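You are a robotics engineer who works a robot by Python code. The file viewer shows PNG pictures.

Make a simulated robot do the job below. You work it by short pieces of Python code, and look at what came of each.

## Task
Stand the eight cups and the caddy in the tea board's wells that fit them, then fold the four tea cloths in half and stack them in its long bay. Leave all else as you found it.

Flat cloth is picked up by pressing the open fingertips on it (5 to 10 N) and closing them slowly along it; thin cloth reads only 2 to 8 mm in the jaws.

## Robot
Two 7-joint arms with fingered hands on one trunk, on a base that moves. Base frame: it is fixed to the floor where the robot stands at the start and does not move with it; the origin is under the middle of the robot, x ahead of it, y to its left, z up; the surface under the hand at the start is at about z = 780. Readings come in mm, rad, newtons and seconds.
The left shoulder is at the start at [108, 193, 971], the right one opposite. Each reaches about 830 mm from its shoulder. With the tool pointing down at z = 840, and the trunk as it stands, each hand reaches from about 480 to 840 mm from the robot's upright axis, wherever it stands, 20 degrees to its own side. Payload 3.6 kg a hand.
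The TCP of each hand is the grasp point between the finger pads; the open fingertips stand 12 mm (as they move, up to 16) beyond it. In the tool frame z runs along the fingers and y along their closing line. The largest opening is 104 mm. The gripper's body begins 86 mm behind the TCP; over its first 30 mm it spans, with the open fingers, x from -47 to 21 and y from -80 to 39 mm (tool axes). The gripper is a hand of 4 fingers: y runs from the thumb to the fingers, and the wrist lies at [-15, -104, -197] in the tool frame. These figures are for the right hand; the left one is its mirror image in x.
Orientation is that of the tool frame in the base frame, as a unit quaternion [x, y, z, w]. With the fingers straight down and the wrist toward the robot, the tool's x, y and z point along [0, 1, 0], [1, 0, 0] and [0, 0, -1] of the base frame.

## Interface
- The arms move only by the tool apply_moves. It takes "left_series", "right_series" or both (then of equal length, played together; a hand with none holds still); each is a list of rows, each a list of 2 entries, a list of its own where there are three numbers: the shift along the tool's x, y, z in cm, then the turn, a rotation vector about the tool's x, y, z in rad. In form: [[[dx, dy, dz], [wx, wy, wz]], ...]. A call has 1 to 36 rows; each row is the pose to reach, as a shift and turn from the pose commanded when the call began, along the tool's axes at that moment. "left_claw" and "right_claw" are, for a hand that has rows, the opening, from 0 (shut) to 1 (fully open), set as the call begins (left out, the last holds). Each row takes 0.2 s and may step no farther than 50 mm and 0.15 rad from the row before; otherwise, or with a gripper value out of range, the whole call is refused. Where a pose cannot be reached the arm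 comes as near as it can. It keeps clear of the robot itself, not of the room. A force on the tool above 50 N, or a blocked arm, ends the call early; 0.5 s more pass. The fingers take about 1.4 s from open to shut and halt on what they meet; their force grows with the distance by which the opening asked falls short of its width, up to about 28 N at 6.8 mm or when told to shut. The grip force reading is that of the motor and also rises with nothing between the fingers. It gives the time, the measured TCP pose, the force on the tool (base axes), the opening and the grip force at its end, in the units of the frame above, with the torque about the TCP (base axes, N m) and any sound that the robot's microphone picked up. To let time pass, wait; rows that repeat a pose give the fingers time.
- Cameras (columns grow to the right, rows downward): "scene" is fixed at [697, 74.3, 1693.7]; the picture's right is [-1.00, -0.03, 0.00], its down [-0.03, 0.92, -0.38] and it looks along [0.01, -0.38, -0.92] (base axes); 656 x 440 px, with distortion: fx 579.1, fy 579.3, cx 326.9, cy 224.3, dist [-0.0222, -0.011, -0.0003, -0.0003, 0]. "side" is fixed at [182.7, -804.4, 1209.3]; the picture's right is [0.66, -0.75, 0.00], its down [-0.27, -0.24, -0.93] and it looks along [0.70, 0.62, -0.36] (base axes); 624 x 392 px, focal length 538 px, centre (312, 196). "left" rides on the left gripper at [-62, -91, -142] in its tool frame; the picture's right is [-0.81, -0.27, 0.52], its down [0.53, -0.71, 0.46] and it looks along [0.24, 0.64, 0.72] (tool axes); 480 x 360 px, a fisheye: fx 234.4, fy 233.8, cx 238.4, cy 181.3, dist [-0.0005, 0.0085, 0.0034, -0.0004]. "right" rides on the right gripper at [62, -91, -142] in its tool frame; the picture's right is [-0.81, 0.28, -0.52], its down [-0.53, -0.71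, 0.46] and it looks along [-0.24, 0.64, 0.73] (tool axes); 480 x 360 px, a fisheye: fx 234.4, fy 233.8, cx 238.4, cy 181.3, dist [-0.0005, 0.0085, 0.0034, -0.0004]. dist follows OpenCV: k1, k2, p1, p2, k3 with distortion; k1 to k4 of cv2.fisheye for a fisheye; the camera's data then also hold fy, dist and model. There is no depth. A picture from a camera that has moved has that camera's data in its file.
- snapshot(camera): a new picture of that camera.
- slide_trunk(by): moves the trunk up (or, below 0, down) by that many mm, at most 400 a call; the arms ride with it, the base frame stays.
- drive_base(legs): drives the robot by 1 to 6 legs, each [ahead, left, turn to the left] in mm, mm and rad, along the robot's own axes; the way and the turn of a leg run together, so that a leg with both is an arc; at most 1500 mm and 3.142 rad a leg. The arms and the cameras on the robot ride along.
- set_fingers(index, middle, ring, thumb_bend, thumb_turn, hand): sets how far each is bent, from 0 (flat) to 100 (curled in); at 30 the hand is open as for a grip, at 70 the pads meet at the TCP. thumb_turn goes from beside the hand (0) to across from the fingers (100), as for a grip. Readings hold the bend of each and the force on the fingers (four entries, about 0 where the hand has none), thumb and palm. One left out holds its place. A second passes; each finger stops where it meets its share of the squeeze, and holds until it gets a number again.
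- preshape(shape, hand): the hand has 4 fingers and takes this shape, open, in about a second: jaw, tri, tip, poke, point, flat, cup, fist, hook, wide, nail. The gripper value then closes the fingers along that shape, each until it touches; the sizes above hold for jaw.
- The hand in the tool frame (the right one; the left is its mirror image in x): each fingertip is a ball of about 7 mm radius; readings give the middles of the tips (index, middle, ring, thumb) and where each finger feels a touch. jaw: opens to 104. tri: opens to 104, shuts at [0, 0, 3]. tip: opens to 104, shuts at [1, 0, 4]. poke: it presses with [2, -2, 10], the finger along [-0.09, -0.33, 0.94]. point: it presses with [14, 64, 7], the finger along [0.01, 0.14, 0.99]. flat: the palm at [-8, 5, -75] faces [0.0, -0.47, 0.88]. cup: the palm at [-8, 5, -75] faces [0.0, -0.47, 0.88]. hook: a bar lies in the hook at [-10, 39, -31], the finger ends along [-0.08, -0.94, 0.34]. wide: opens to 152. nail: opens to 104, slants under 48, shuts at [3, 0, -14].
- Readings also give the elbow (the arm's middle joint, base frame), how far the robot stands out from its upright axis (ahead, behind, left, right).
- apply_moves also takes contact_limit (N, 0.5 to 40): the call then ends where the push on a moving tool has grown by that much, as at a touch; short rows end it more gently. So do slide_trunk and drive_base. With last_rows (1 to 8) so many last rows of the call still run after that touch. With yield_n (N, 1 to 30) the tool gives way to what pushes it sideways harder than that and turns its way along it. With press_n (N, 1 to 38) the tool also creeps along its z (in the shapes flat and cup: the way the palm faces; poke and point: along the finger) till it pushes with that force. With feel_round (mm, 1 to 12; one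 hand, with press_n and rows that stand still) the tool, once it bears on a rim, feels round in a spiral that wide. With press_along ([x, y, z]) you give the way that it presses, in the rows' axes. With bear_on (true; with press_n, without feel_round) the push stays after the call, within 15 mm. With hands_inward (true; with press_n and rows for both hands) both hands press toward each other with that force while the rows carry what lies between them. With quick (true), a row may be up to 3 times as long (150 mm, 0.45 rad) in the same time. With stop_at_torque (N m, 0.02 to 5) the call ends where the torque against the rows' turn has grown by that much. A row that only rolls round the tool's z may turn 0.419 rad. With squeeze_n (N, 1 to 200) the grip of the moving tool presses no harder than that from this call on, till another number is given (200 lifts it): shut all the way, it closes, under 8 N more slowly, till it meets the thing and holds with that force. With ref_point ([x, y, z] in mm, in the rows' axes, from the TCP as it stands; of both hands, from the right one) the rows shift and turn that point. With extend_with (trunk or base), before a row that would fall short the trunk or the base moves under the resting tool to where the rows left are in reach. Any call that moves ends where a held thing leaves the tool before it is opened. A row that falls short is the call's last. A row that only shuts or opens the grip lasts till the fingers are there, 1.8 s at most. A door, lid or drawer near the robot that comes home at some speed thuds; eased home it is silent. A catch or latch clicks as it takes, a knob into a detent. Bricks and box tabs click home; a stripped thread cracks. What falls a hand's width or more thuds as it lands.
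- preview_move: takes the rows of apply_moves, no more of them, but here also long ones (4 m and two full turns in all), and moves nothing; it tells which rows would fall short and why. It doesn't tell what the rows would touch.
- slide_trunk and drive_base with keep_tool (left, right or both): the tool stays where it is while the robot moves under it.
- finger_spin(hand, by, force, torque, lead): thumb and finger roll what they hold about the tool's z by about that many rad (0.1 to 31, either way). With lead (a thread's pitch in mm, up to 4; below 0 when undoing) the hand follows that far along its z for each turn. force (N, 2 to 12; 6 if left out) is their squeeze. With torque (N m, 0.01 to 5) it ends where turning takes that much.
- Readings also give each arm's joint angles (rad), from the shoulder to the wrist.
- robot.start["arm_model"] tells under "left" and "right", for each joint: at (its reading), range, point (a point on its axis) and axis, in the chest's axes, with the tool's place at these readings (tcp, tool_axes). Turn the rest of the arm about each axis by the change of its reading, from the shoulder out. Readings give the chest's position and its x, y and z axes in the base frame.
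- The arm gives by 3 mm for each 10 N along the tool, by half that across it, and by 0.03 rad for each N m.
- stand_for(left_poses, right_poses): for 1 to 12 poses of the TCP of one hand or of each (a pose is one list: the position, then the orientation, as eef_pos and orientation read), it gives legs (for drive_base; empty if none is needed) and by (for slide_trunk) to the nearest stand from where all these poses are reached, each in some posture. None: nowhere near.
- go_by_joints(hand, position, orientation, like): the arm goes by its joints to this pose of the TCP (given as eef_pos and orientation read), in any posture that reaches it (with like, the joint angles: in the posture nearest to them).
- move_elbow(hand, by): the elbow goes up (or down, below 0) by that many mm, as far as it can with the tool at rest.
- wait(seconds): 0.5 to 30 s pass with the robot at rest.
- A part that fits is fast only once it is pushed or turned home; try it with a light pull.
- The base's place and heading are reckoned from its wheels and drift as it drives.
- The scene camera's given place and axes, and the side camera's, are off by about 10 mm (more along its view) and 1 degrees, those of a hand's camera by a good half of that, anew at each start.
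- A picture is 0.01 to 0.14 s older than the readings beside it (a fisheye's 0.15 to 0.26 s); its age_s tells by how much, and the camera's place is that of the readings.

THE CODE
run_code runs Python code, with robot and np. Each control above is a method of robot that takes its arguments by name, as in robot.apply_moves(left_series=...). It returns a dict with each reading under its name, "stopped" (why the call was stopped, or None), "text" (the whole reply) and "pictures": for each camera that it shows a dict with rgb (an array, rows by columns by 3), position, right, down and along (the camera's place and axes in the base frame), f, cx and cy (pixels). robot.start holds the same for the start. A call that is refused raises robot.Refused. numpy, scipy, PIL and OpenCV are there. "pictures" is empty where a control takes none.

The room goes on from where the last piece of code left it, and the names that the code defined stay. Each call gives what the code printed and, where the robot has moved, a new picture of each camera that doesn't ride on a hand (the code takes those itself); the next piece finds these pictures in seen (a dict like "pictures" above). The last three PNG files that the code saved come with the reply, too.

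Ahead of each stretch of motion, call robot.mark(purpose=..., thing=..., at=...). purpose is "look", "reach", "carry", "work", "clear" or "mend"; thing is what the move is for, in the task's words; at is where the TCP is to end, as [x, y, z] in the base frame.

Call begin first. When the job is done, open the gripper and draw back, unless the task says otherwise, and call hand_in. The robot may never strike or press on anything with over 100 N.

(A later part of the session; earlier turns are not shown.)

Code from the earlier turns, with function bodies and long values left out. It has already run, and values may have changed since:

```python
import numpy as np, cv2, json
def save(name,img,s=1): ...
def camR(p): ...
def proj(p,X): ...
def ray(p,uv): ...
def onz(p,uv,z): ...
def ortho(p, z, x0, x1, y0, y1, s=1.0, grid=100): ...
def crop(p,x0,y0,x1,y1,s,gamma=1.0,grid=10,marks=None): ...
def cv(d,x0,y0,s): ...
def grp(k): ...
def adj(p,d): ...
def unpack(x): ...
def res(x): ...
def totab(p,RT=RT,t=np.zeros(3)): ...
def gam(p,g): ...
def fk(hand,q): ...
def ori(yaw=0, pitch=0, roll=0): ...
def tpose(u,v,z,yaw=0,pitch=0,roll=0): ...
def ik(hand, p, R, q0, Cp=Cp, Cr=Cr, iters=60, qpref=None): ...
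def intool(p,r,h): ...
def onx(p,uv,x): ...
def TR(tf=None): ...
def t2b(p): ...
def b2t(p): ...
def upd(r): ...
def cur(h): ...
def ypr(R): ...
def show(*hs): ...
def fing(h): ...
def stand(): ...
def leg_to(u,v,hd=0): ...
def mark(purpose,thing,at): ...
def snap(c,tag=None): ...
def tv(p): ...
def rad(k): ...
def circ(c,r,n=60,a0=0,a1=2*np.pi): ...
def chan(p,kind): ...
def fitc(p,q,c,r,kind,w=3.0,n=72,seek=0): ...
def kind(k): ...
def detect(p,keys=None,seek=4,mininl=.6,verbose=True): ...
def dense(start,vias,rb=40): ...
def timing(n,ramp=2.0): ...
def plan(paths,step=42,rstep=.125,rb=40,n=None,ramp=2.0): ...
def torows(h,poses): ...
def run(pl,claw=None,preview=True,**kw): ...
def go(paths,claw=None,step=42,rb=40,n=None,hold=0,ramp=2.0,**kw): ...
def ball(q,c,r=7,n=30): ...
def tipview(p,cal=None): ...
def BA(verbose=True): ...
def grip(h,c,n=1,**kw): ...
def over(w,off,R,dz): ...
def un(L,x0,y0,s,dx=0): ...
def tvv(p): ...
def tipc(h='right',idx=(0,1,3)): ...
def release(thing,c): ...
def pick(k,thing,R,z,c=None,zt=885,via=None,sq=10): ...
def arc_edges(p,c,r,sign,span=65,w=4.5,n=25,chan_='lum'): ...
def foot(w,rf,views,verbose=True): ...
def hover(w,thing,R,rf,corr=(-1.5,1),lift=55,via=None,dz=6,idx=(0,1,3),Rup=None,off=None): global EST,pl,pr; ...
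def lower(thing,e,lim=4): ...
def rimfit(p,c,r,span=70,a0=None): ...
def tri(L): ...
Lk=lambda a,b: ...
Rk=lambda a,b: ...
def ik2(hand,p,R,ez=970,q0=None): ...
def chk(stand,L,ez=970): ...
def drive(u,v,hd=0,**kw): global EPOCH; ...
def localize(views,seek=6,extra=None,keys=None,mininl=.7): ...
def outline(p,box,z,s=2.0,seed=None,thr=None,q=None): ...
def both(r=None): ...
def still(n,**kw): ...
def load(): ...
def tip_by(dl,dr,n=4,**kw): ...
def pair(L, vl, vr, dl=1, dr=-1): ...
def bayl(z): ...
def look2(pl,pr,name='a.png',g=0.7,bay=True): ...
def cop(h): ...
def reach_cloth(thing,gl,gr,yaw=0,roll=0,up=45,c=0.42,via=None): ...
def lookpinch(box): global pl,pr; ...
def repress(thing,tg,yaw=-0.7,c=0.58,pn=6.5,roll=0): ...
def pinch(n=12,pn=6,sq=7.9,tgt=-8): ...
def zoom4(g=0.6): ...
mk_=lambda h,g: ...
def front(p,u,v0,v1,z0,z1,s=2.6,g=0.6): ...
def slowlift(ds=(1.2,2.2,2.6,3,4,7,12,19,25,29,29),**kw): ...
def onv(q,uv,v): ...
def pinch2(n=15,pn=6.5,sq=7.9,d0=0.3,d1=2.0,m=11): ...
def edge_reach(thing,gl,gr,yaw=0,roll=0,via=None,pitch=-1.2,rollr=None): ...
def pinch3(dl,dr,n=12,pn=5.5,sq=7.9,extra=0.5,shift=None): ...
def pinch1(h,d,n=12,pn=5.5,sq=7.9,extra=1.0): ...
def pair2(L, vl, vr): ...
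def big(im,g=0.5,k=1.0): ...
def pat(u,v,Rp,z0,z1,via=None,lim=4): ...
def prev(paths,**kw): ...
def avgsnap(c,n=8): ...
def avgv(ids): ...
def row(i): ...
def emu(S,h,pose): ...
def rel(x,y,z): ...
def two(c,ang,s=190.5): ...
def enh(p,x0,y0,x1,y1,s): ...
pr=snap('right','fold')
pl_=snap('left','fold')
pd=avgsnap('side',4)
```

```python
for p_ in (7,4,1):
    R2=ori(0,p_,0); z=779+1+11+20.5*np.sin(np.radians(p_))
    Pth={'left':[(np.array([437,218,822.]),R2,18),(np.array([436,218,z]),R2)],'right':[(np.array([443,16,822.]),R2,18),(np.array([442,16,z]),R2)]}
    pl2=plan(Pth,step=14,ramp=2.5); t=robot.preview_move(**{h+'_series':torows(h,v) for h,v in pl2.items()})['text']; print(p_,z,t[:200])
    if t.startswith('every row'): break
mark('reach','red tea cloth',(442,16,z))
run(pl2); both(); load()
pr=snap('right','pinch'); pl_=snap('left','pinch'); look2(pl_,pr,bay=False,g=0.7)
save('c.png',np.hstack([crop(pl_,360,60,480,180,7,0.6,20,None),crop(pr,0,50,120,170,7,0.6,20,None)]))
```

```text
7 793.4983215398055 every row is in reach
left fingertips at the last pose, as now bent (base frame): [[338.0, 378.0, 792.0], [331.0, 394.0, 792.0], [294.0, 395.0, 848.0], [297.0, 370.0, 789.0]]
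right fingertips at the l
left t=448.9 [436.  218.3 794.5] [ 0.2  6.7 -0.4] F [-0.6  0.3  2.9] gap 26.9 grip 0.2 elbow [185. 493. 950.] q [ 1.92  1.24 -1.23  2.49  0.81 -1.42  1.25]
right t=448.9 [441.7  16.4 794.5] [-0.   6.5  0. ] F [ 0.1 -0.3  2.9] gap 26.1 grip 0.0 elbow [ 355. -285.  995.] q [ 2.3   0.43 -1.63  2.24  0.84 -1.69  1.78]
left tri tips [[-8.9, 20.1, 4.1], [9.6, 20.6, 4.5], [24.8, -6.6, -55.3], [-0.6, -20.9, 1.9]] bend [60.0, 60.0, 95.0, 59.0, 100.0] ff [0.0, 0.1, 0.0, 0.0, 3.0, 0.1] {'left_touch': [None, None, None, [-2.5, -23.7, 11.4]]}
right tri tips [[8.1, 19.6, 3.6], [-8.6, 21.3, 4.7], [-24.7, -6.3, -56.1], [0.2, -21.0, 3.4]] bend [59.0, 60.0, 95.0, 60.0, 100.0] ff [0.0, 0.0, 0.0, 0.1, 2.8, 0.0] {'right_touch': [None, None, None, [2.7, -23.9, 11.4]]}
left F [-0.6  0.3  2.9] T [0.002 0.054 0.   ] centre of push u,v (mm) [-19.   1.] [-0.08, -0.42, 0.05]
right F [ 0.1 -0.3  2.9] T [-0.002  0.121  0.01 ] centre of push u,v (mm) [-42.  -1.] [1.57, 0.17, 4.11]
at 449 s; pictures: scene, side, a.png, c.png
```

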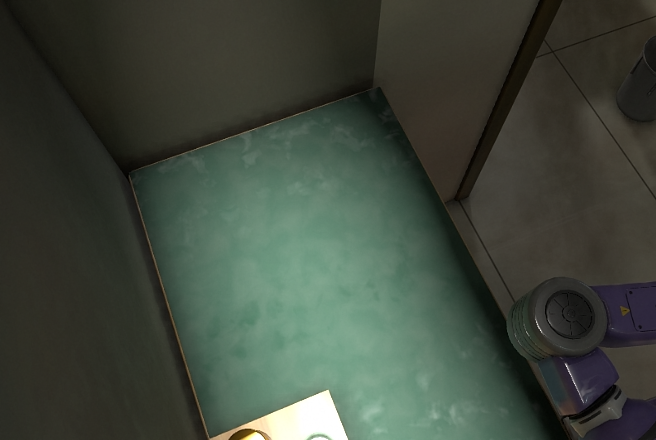

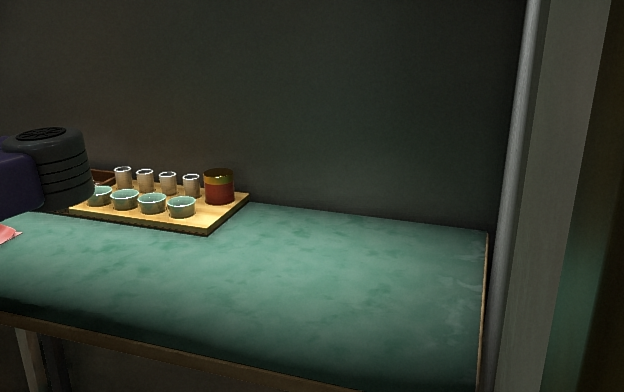

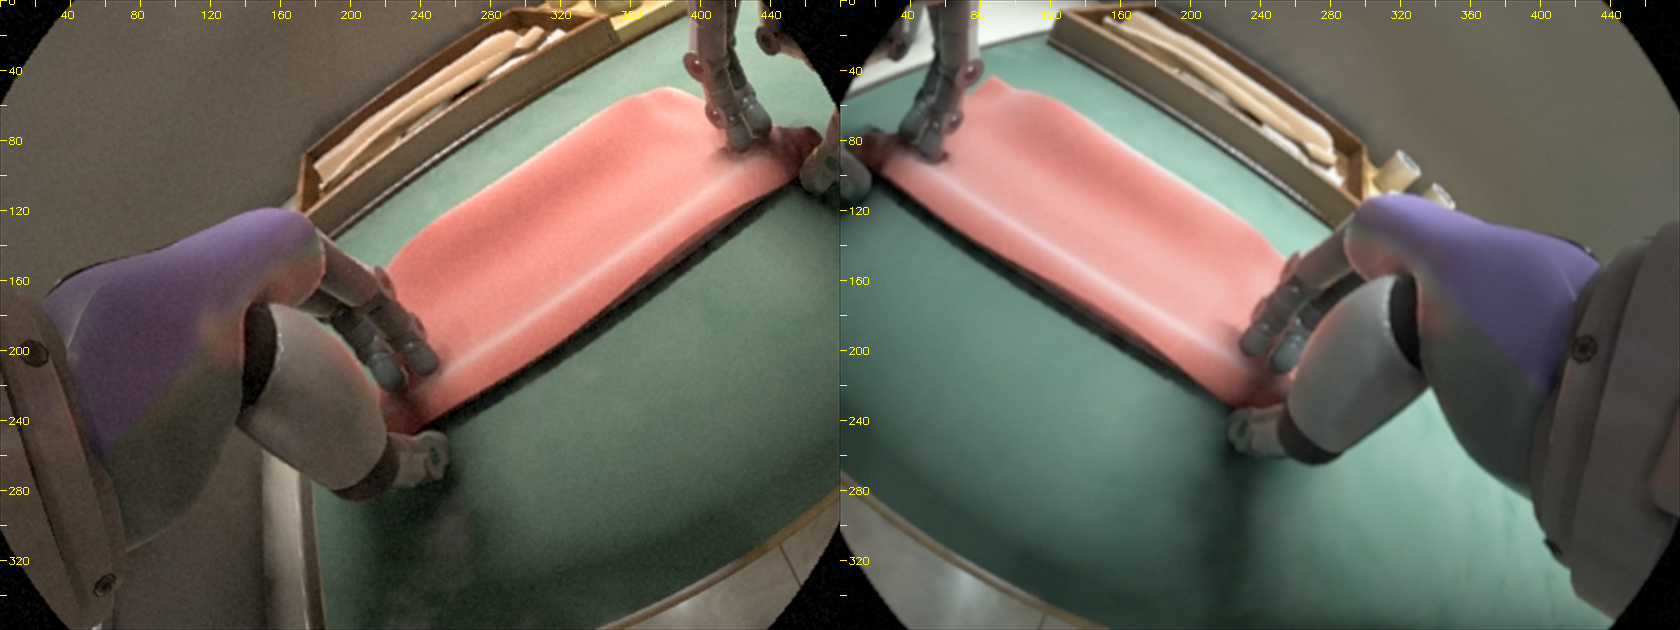

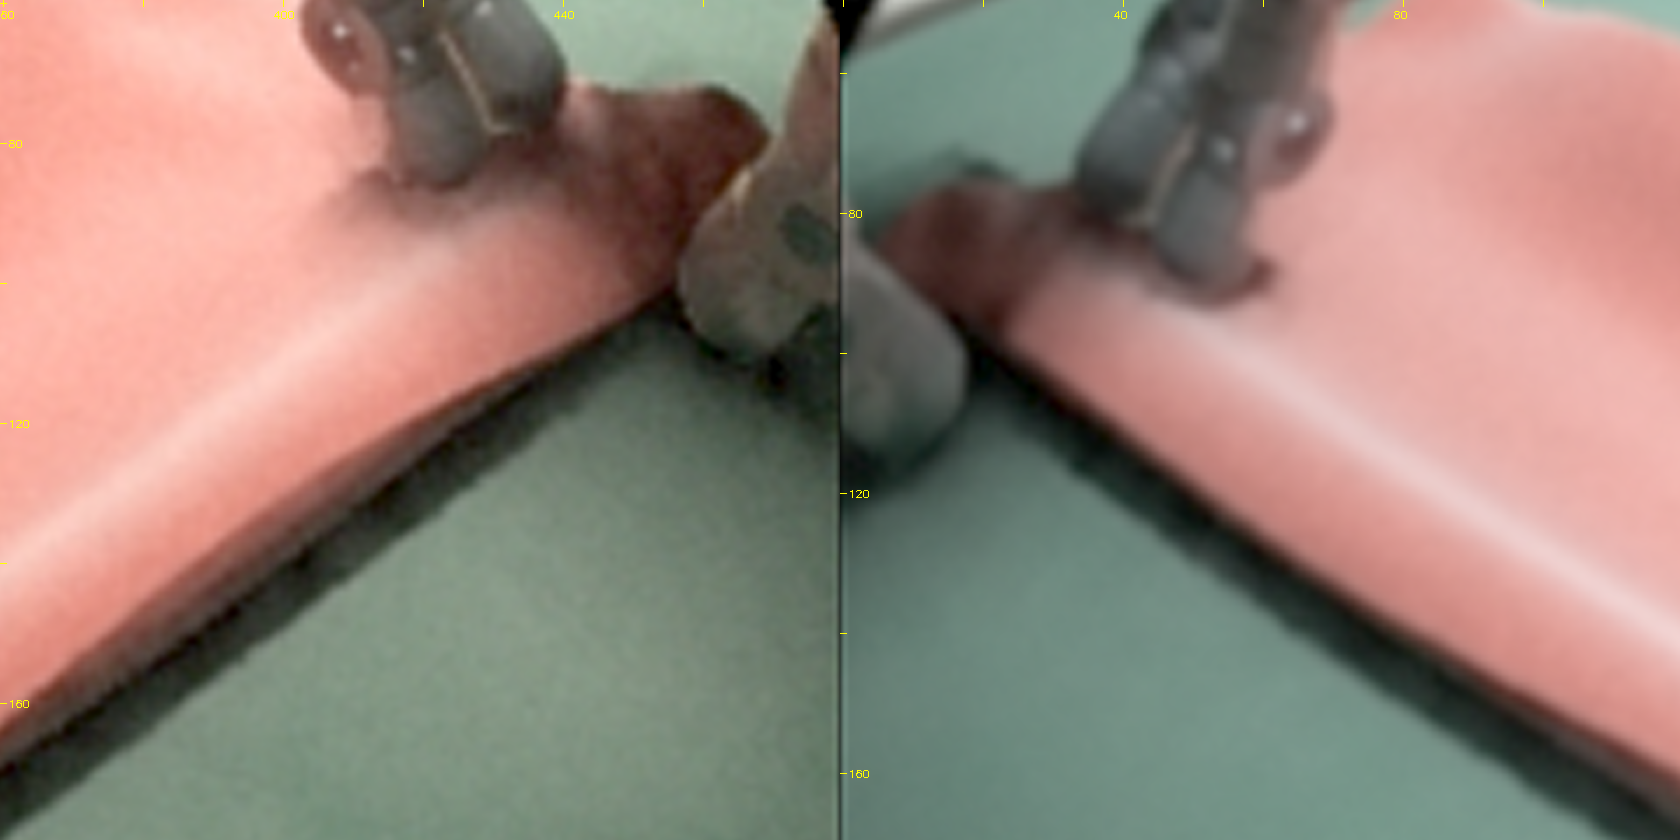

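```python
mark('work','red tea cloth',(442,16,812))
zs=[(794.6,4.5),(794.2,3),(794,3),(793.8,3),(793.5,3),(793.2,3),(793,3),(793,3),(793,3)]
run({'left':[(np.array([436,218,z]),ori(0,p)) for z,p in zs],'right':[(np.array([442,16.5,z]),ori(0,p)) for z,p in zs]},preview=False,claw={'left':0,'right':0},squeeze_n=7.9); both(); load()
P={h:cur(h) for h in('left','right')}
run({h:[(P[h][0]+[0.3*d,sg*min(1.5,d*.2),d],P[h][1]) for d in (1.5,3.5,6,10,14,18,18)] for h,sg in(('left',-1),('right',1))},preview=False); both()
pr=snap('right','pinch'); pl_=snap('left','pinch'); look2(pl_,pr,bay=False,g=0.7)
save('c.png',np.hstack([crop(pl_,360,60,480,180,7,0.6,20,None),crop(pr,0,50,120,170,7,0.6,20,None)]))
```

```text
left t=451.2 [436.5 217.2 794.4] [0.1 3.6 0.4] F [ 1.6 -1.5  4.7] gap 0.0 grip 8.0 elbow [191. 490. 951.] q [ 1.93  1.23 -1.21  2.44  0.89 -1.42  1.22]
right t=451.2 [442.5  16.7 794.1] [-0.   3.2 -0.1] F [-0.5  1.6  4.2] gap 0.0 grip 7.3 elbow [ 354. -287.  995.] q [ 2.29  0.44 -1.6   2.21  0.9  -1.67  1.74]
left tri tips [[-10.2, 2.1, 4.0], [8.6, 6.4, 5.4], [25.1, -5.6, -62.8], [-0.6, -8.3, 4.2]] bend [70.0, 70.0, 100.0, 70.0, 100.0] ff [0.0, 0.0, 0.0, 0.0, 0.0, 0.1] {'left_touch': [None, None, None, [-2.5, -23.7, 11.4]]}
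right tri tips [[9.4, -0.1, 2.7], [-9.4, 2.6, 5.1], [-25.0, -5.5, -62.0], [-1.2, -10.8, 3.5]] bend [71.0, 71.0, 100.0, 70.0, 100.0] ff [0.0, 0.0, 0.1, 0.0, 0.0, 0.0] {'right_touch': [None, None, None, [2.7, -23.9, 11.4]]}
left F [ 1.6 -1.5  4.7] T [-0.011 -0.05  -0.04 ] centre of push u,v (mm) [11. -2.] [2.17, -0.2, 4.69]
right F [-0.5  1.6  4.2] T [0.006 0.063 0.   ] centre of push u,v (mm) [-15.   1.] [-0.99, 0.94, 4.21]
left t=453.1 [441.8 216.3 809.7] [0.1 3.2 0.3] F [ 0.4 -0.9  0. ] gap 0.0 grip 7.9 elbow [197. 487. 955.] q [ 1.96  1.21 -1.18  2.42  0.95 -1.46  1.19]
right t=453.1 [447.5  17.5 810.3] [-0.   3.1 -0. ] F [ 0.2  0.7 -0.2] gap 0.0 grip 8.2 elbow [ 354. -286. 1003.] q [ 2.32  0.44 -1.57  2.19  0.95 -1.68  1.71]
left tri tips [[-10.2, 2.1, 4.0], [8.6, 5.0, 5.6], [25.0, -4.7, -65.8], [-0.5, -6.9, 4.2]] bend [70.0, 70.0, 100.0, 70.0, 100.0] ff [0.1, 0.0, 0.1, 0.0, 0.0, 0.1] {'left_touch': [None, None, None, [-2.5, -23.7, 11.4]]}
right tri tips [[9.4, -0.1, 2.7], [-9.4, 2.6, 5.1], [-25.1, -4.0, -66.3], [-0.9, -8.9, 4.2]] bend [71.0, 71.0, 100.0, 70.0, 100.0] ff [0.0, 0.0, 0.0, 0.1, 0.1, 0.1] {'right_touch': [None, None, None, [2.7, -23.9, 11.4]]}
at 453 s; pictures: scene, side, a.png, c.png
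```

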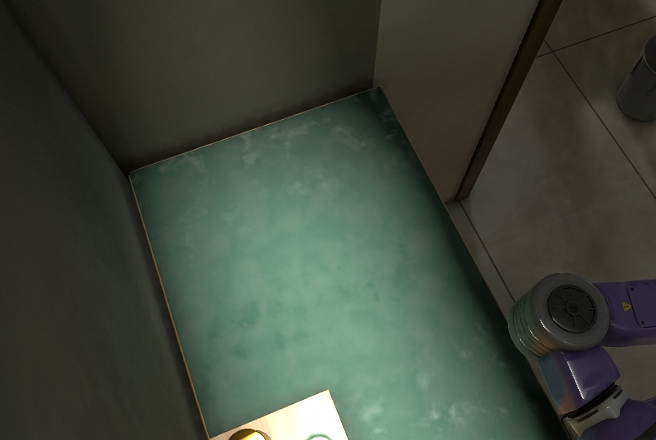

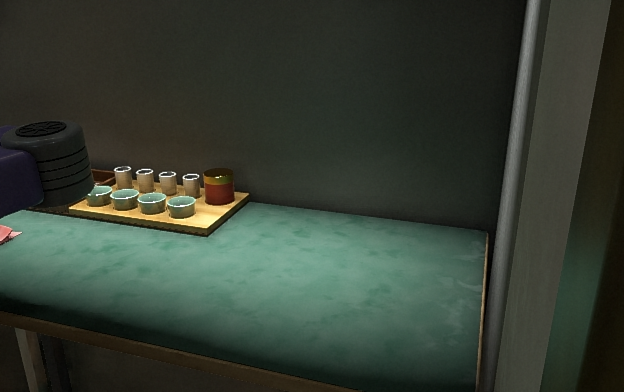

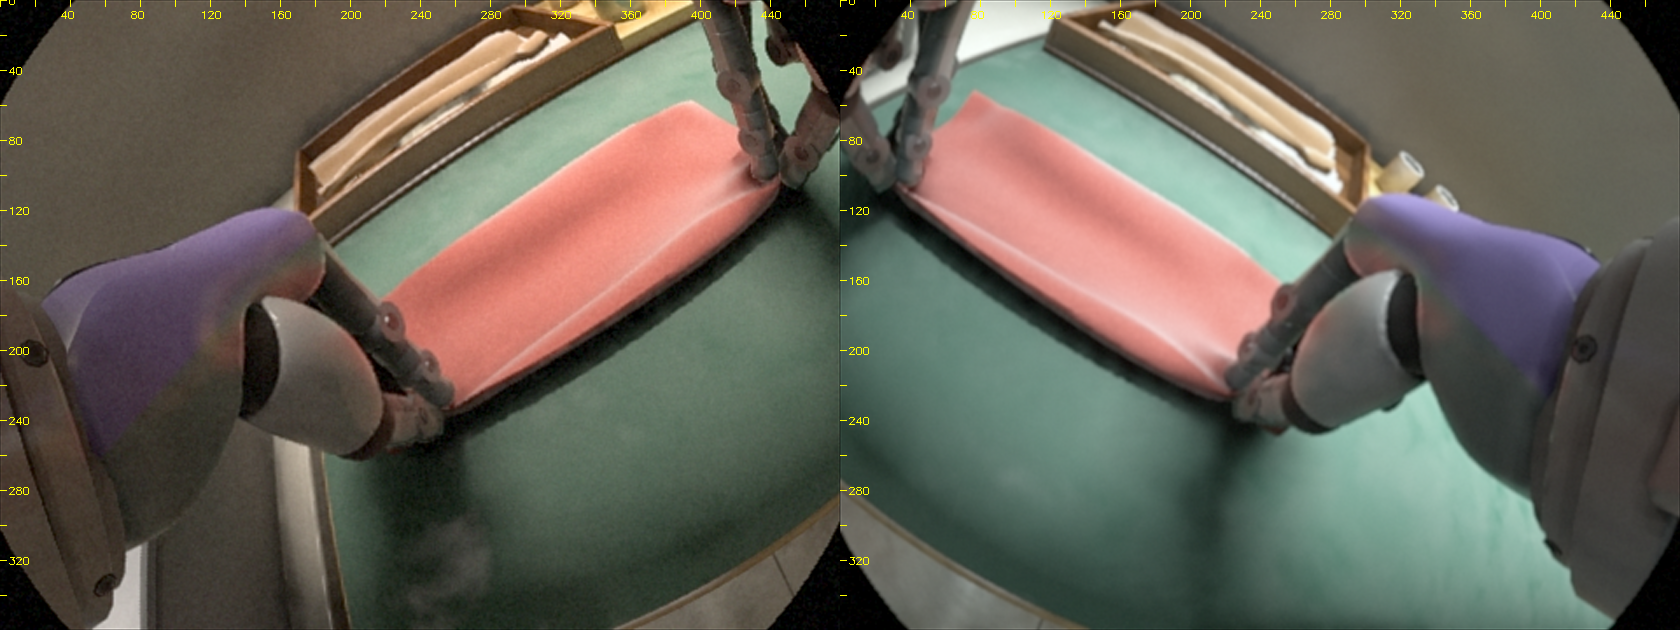

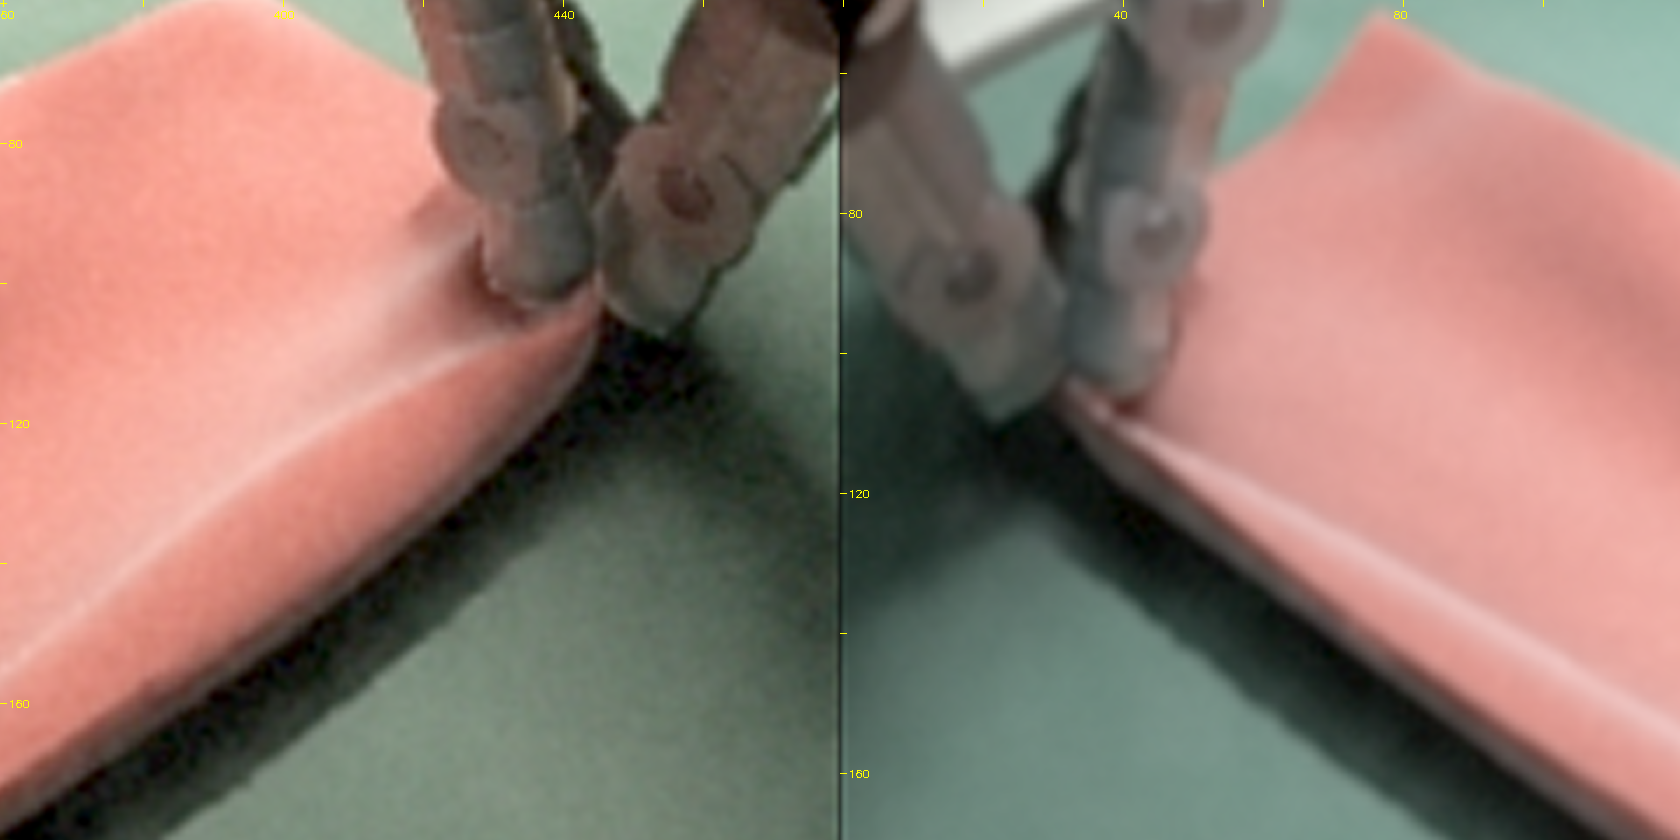

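```python
mark('carry','red tea cloth',(765,25,962))
go({'left':[(np.array([475,216,850.]),ori(0,5),25),(np.array([530,217,925.]),ori(0,10),35),(np.array([600,219,962.]),ori(0,16),50),(np.array([765,222,962.]),ori(0,28))],'right':[(np.array([479,19,850.]),ori(0,5),25),(np.array([532,20,925.]),ori(0,10),35),(np.array([600,22,962.]),ori(0,16),50),(np.array([765,25,962.]),ori(0,28))]},step=24,ramp=3)
both()
pr=snap('right','hang'); pl_=snap('left','hang'); look2(pl_,pr,bay=True,g=0.6)
pd=avgsnap('side',6); save('c.png',crop(pd,0,80,150,215,7,0.6,10,None))
save('b.png',np.hstack([ortho(gam(tv(p),.8),799,630,850,-40,290,2.5,50) for p in (pl_,pr)]))
```

```text
left t=457.3 [764.8 220.8 962.2] [-0.4 27.9  0. ] F [-0.3 -0.4 -0.9] gap 0.0 grip 7.9 elbow [337. 357. 986.] q [ 2.22  0.59 -1.13  1.19  0.77 -0.98  0.63]
right t=457.3 [765.6  24.8 962. ] [-0.1 28.  -0.1] F [0.1 0.3 0.1] gap 0.0 grip 7.9 elbow [ 368. -181. 1038.] q [ 2.42  0.09 -1.52  0.92  0.75 -1.01  1.05]
left tri tips [[-9.4, 1.0, 4.1], [9.1, 5.3, 3.9], [25.0, -4.7, -65.8], [-0.5, -6.9, 4.2]] bend [70.0, 70.0, 100.0, 70.0, 100.0] ff [0.0, 0.1, 0.0, 0.0, 0.1, 0.0] {'left_touch': [None, None, None, [-2.5, -23.7, 11.4]]}
right tri tips [[9.4, -0.1, 2.7], [-9.4, 2.6, 5.1], [-25.1, -4.0, -66.3], [-0.9, -8.9, 4.2]] bend [71.0, 71.0, 100.0, 70.0, 100.0] ff [0.0, 0.1, 0.1, 0.0, 0.0, 0.0] {'right_touch': [None, None, None, [2.7, -23.9, 11.4]]}
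at 458 s; pictures: scene, side, a.png, c.png, b.png
```

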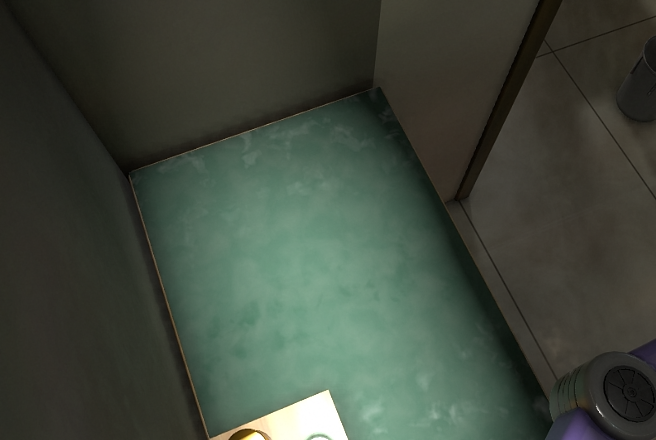

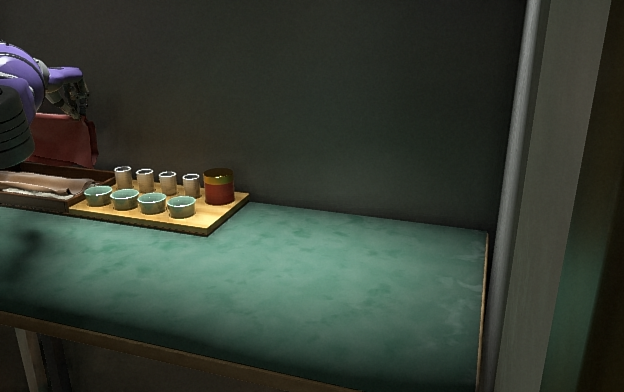

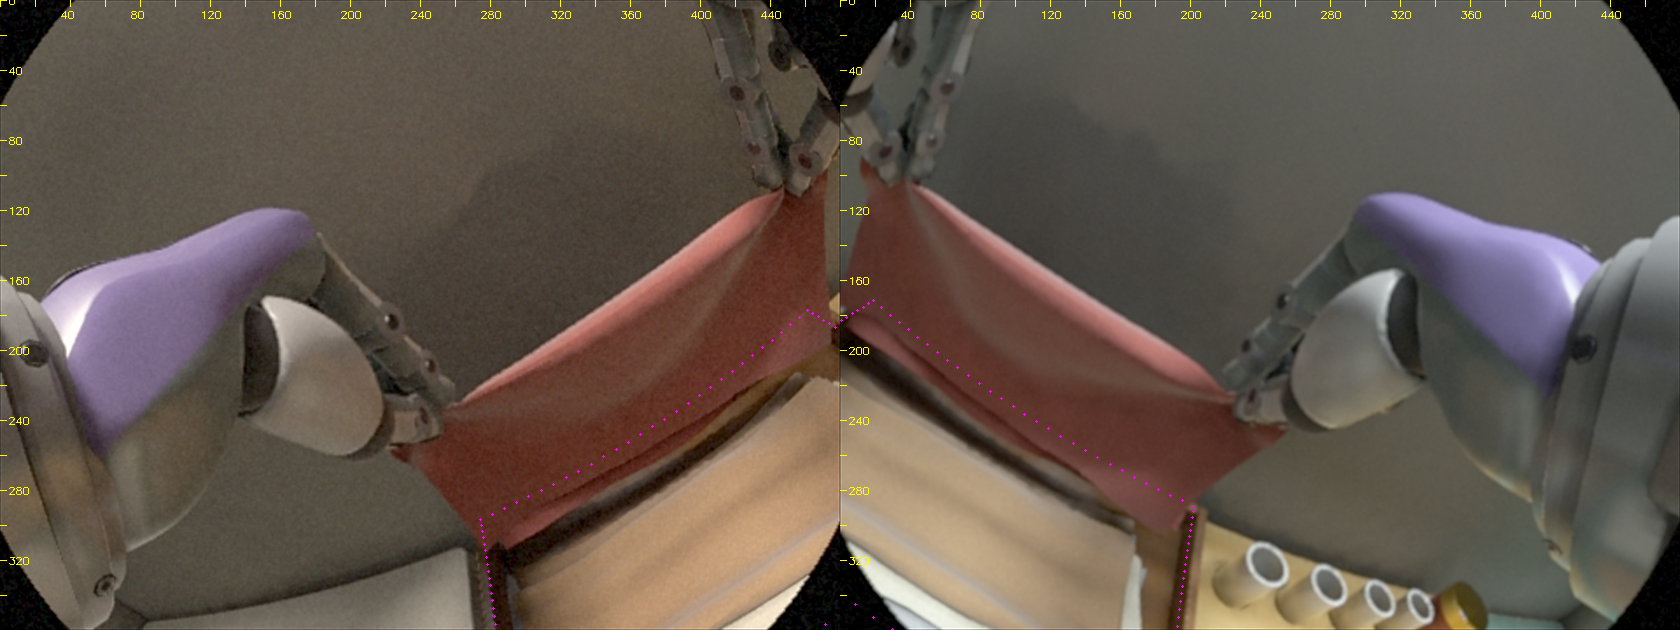

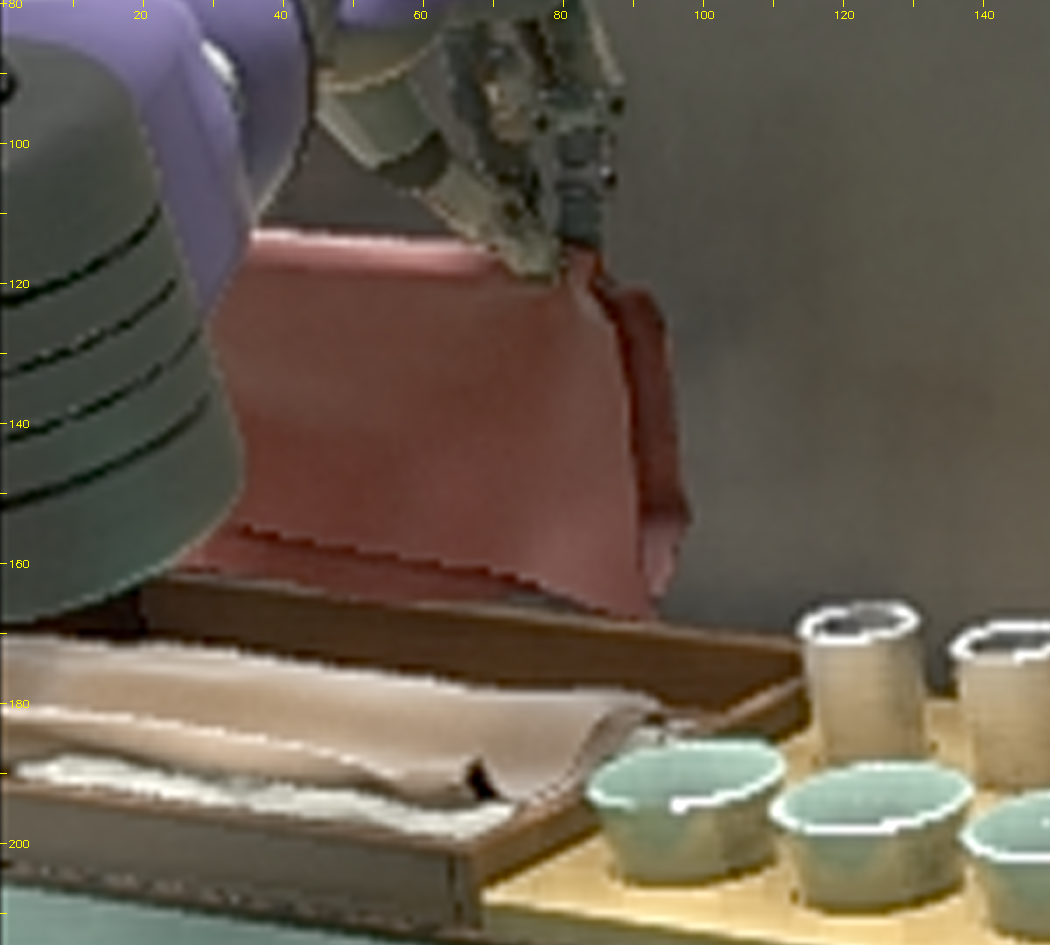

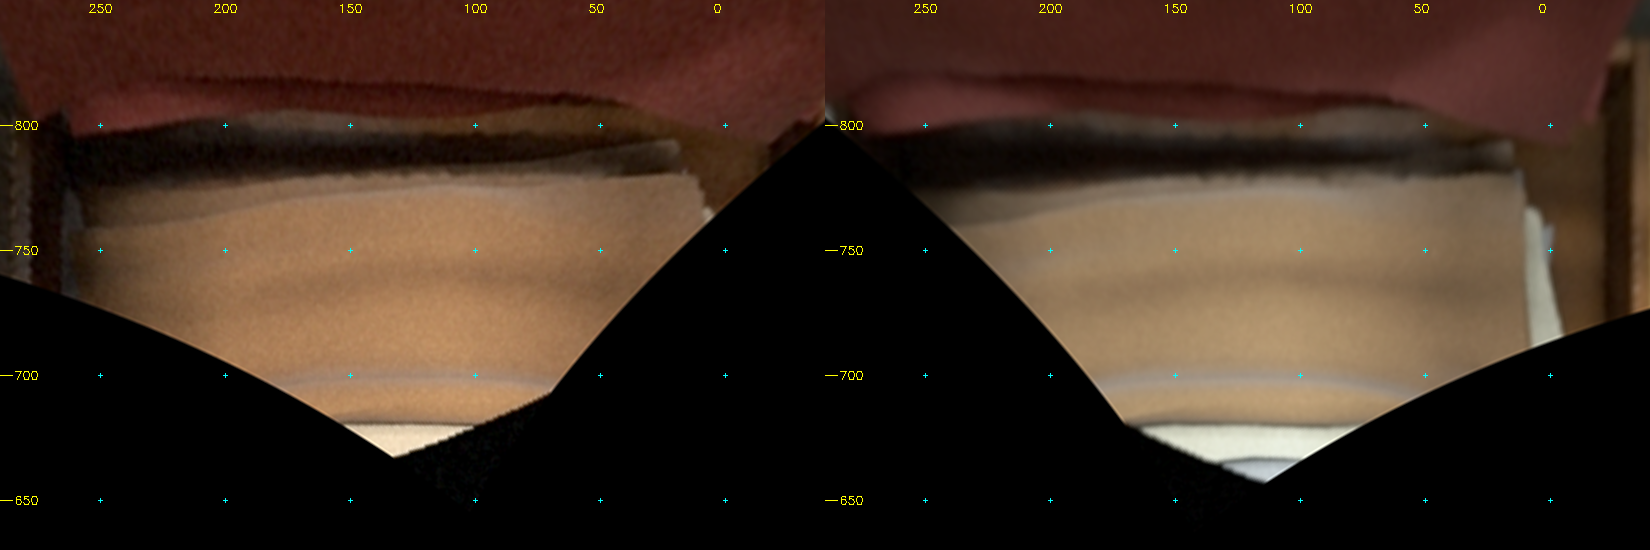

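```python
mark('carry','red tea cloth',(678,25,827))
go(pair2([(794,794,948,948,34,20),(796,796,920,920,35,8),(780,780,902,902,32,15),(742,742,868,868,25,20),(702,702,840,840,17,15),(678,678,828,828,12)],222,25),step=15,ramp=2.5)
both()
pr=snap('right','lay'); pl_=snap('left','lay'); look2(pl_,pr,bay=False,g=0.7)
save('b.png',np.hstack([ortho(gam(tv(p),.8),803,630,850,-40,290,2.5,50) for p in (pl_,pr)]))
pd=avgsnap('side',6); save('c.png',crop(pd,20,140,130,215,10,0.6,10,None))
```

```text
left t=461.4 [678.6 222.5 827.7] [ 0.3 12.1 -0.1] F [ 0.1 -0.6 -0.3] gap 0.0 grip 8.1 elbow [304. 400. 936.] q [ 2.02  0.76 -1.16  1.53  0.81 -1.16  0.78]
right t=461.4 [677.6  25.6 827.7] [-0.  12.   0.1] F [ 0.6  0.2 -0.2] gap 0.0 grip 8.1 elbow [ 370. -227.  992.] q [ 2.28  0.24 -1.57  1.31  0.82 -1.21  1.2 ]
left tri tips [[-9.4, 1.0, 4.1], [9.1, 5.3, 3.9], [25.0, -4.7, -65.8], [-0.5, -6.9, 4.2]] bend [70.0, 70.0, 100.0, 70.0, 100.0] ff [0.1, 0.1, 0.0, 0.0, 0.0, 0.0] {'left_touch': [None, None, None, [-2.5, -23.7, 11.4]]}
right tri tips [[9.4, -0.1, 2.7], [-9.4, 2.6, 5.1], [-25.1, -4.0, -66.3], [-0.9, -8.9, 4.2]] bend [71.0, 71.0, 100.0, 70.0, 100.0] ff [0.0, 0.0, 0.1, 0.0, 0.0, 0.0] {'right_touch': [None, None, None, [2.7, -23.9, 11.4]]}
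at 461 s; pictures: scene, side, a.png, b.png, c.png
```

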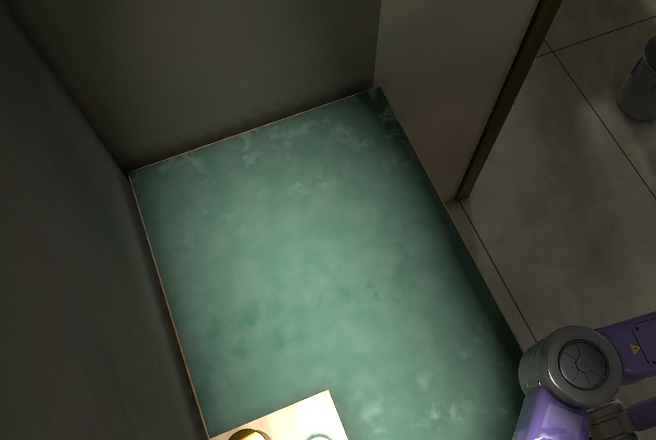

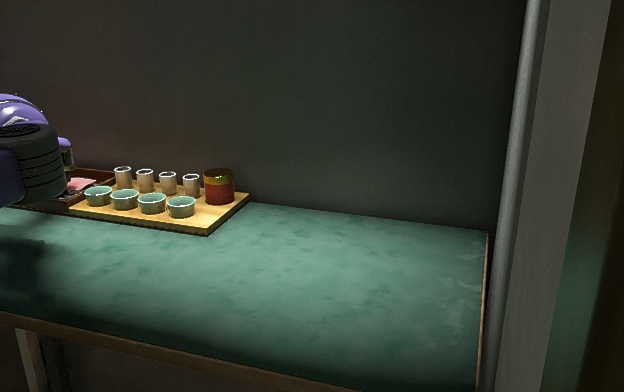

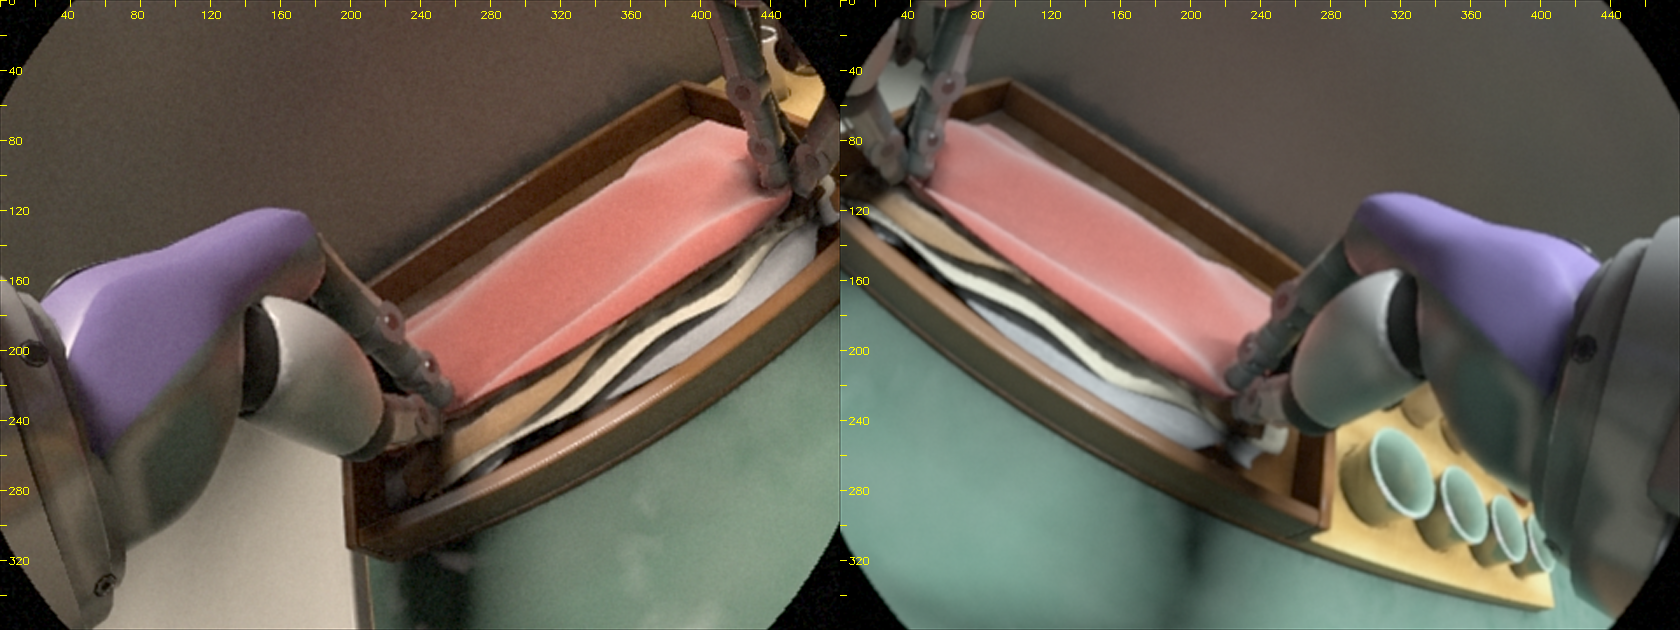

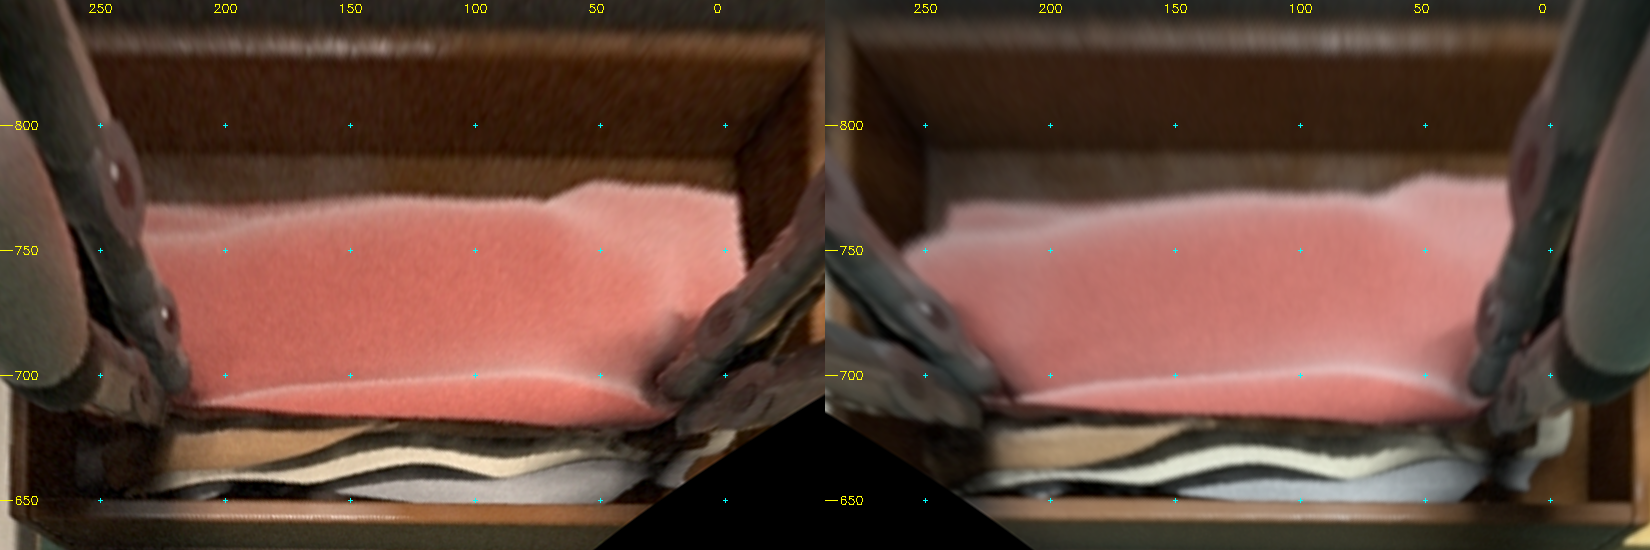

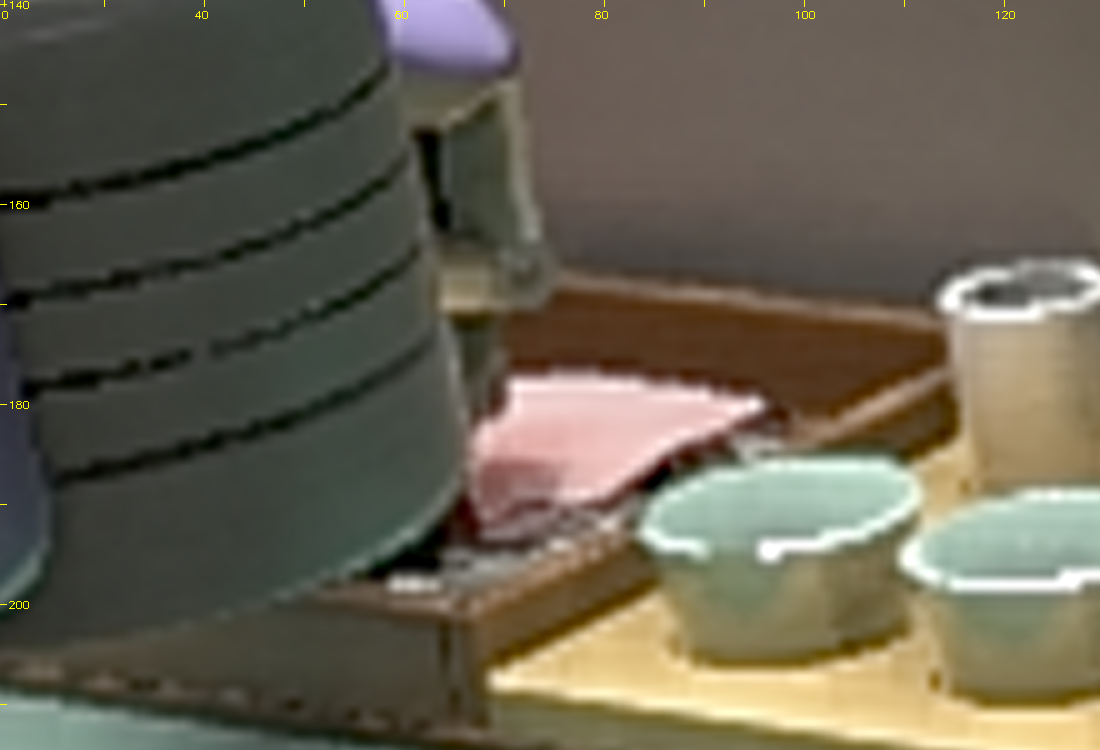

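```python
mark('carry','red tea cloth',(674,25,822))
go(pair2([(674,674,822,822,10)],222,25),step=6,ramp=1)
mark('clear','red tea cloth',(700,15,940))
still(2,left_claw=.2,right_claw=.2)
go({'left':[(np.array([674,222,858.]),ori(0,9),25),(np.array([700,232,945.]),ori(0,4))],'right':[(np.array([674,25,858.]),ori(0,9),25),(np.array([700,10,945.]),ori(0,6))]},step=22,ramp=2.5)
both()
pr=avgsnap('right',3); pl_=avgsnap('left',3); look2(pl_,pr,bay=False,g=0.7)
save('b.png',np.hstack([ortho(gam(tv(p),.8),803,630,850,-40,290,2.5,50) for p in (pl_,pr)]))
pd=avgsnap('side',6); save('c.png',crop(pd,0,140,130,215,10,0.6,10,None))
```

```text
left t=465.8 [699.6 231.5 945.4] [-0.2  3.9  0.1] F [ 0.1 -0.1  0.2] gap 21.4 grip 0.0 elbow [ 339.  348. 1012.] q [ 2.31  0.56 -1.11  1.09  1.05 -1.39  0.45]
right t=465.8 [699.8  10.3 944.5] [ 0.2  6.  -0.2] F [ 0.4 -0.1 -0.1] gap 20.5 grip 0.0 elbow [ 366. -189. 1052.] q [ 2.46  0.12 -1.42  0.92  1.09 -1.31  0.82]
left tri tips [[-8.5, 17.5, 3.3], [9.1, 18.5, 3.7], [25.2, -7.5, -56.0], [0.5, -18.3, 2.8]] bend [61.0, 62.0, 95.0, 62.0, 100.0] ff [0.0, 0.0, 0.0, 0.1, 0.1, 0.0] {'left_touch': [None, None, None, [-2.5, -23.7, 11.4]]}
right tri tips [[8.8, 18.3, 3.8], [-8.5, 17.2, 4.0], [-24.5, -6.8, -56.2], [-0.4, -18.2, 3.1]] bend [62.0, 62.0, 95.0, 62.0, 100.0] ff [0.1, 0.0, 0.1, 0.0, 0.1, 0.1] {'right_touch': [None, None, None, [2.7, -23.9, 11.4]]}
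at 466 s; pictures: scene, side, a.png, b.png, c.png
```

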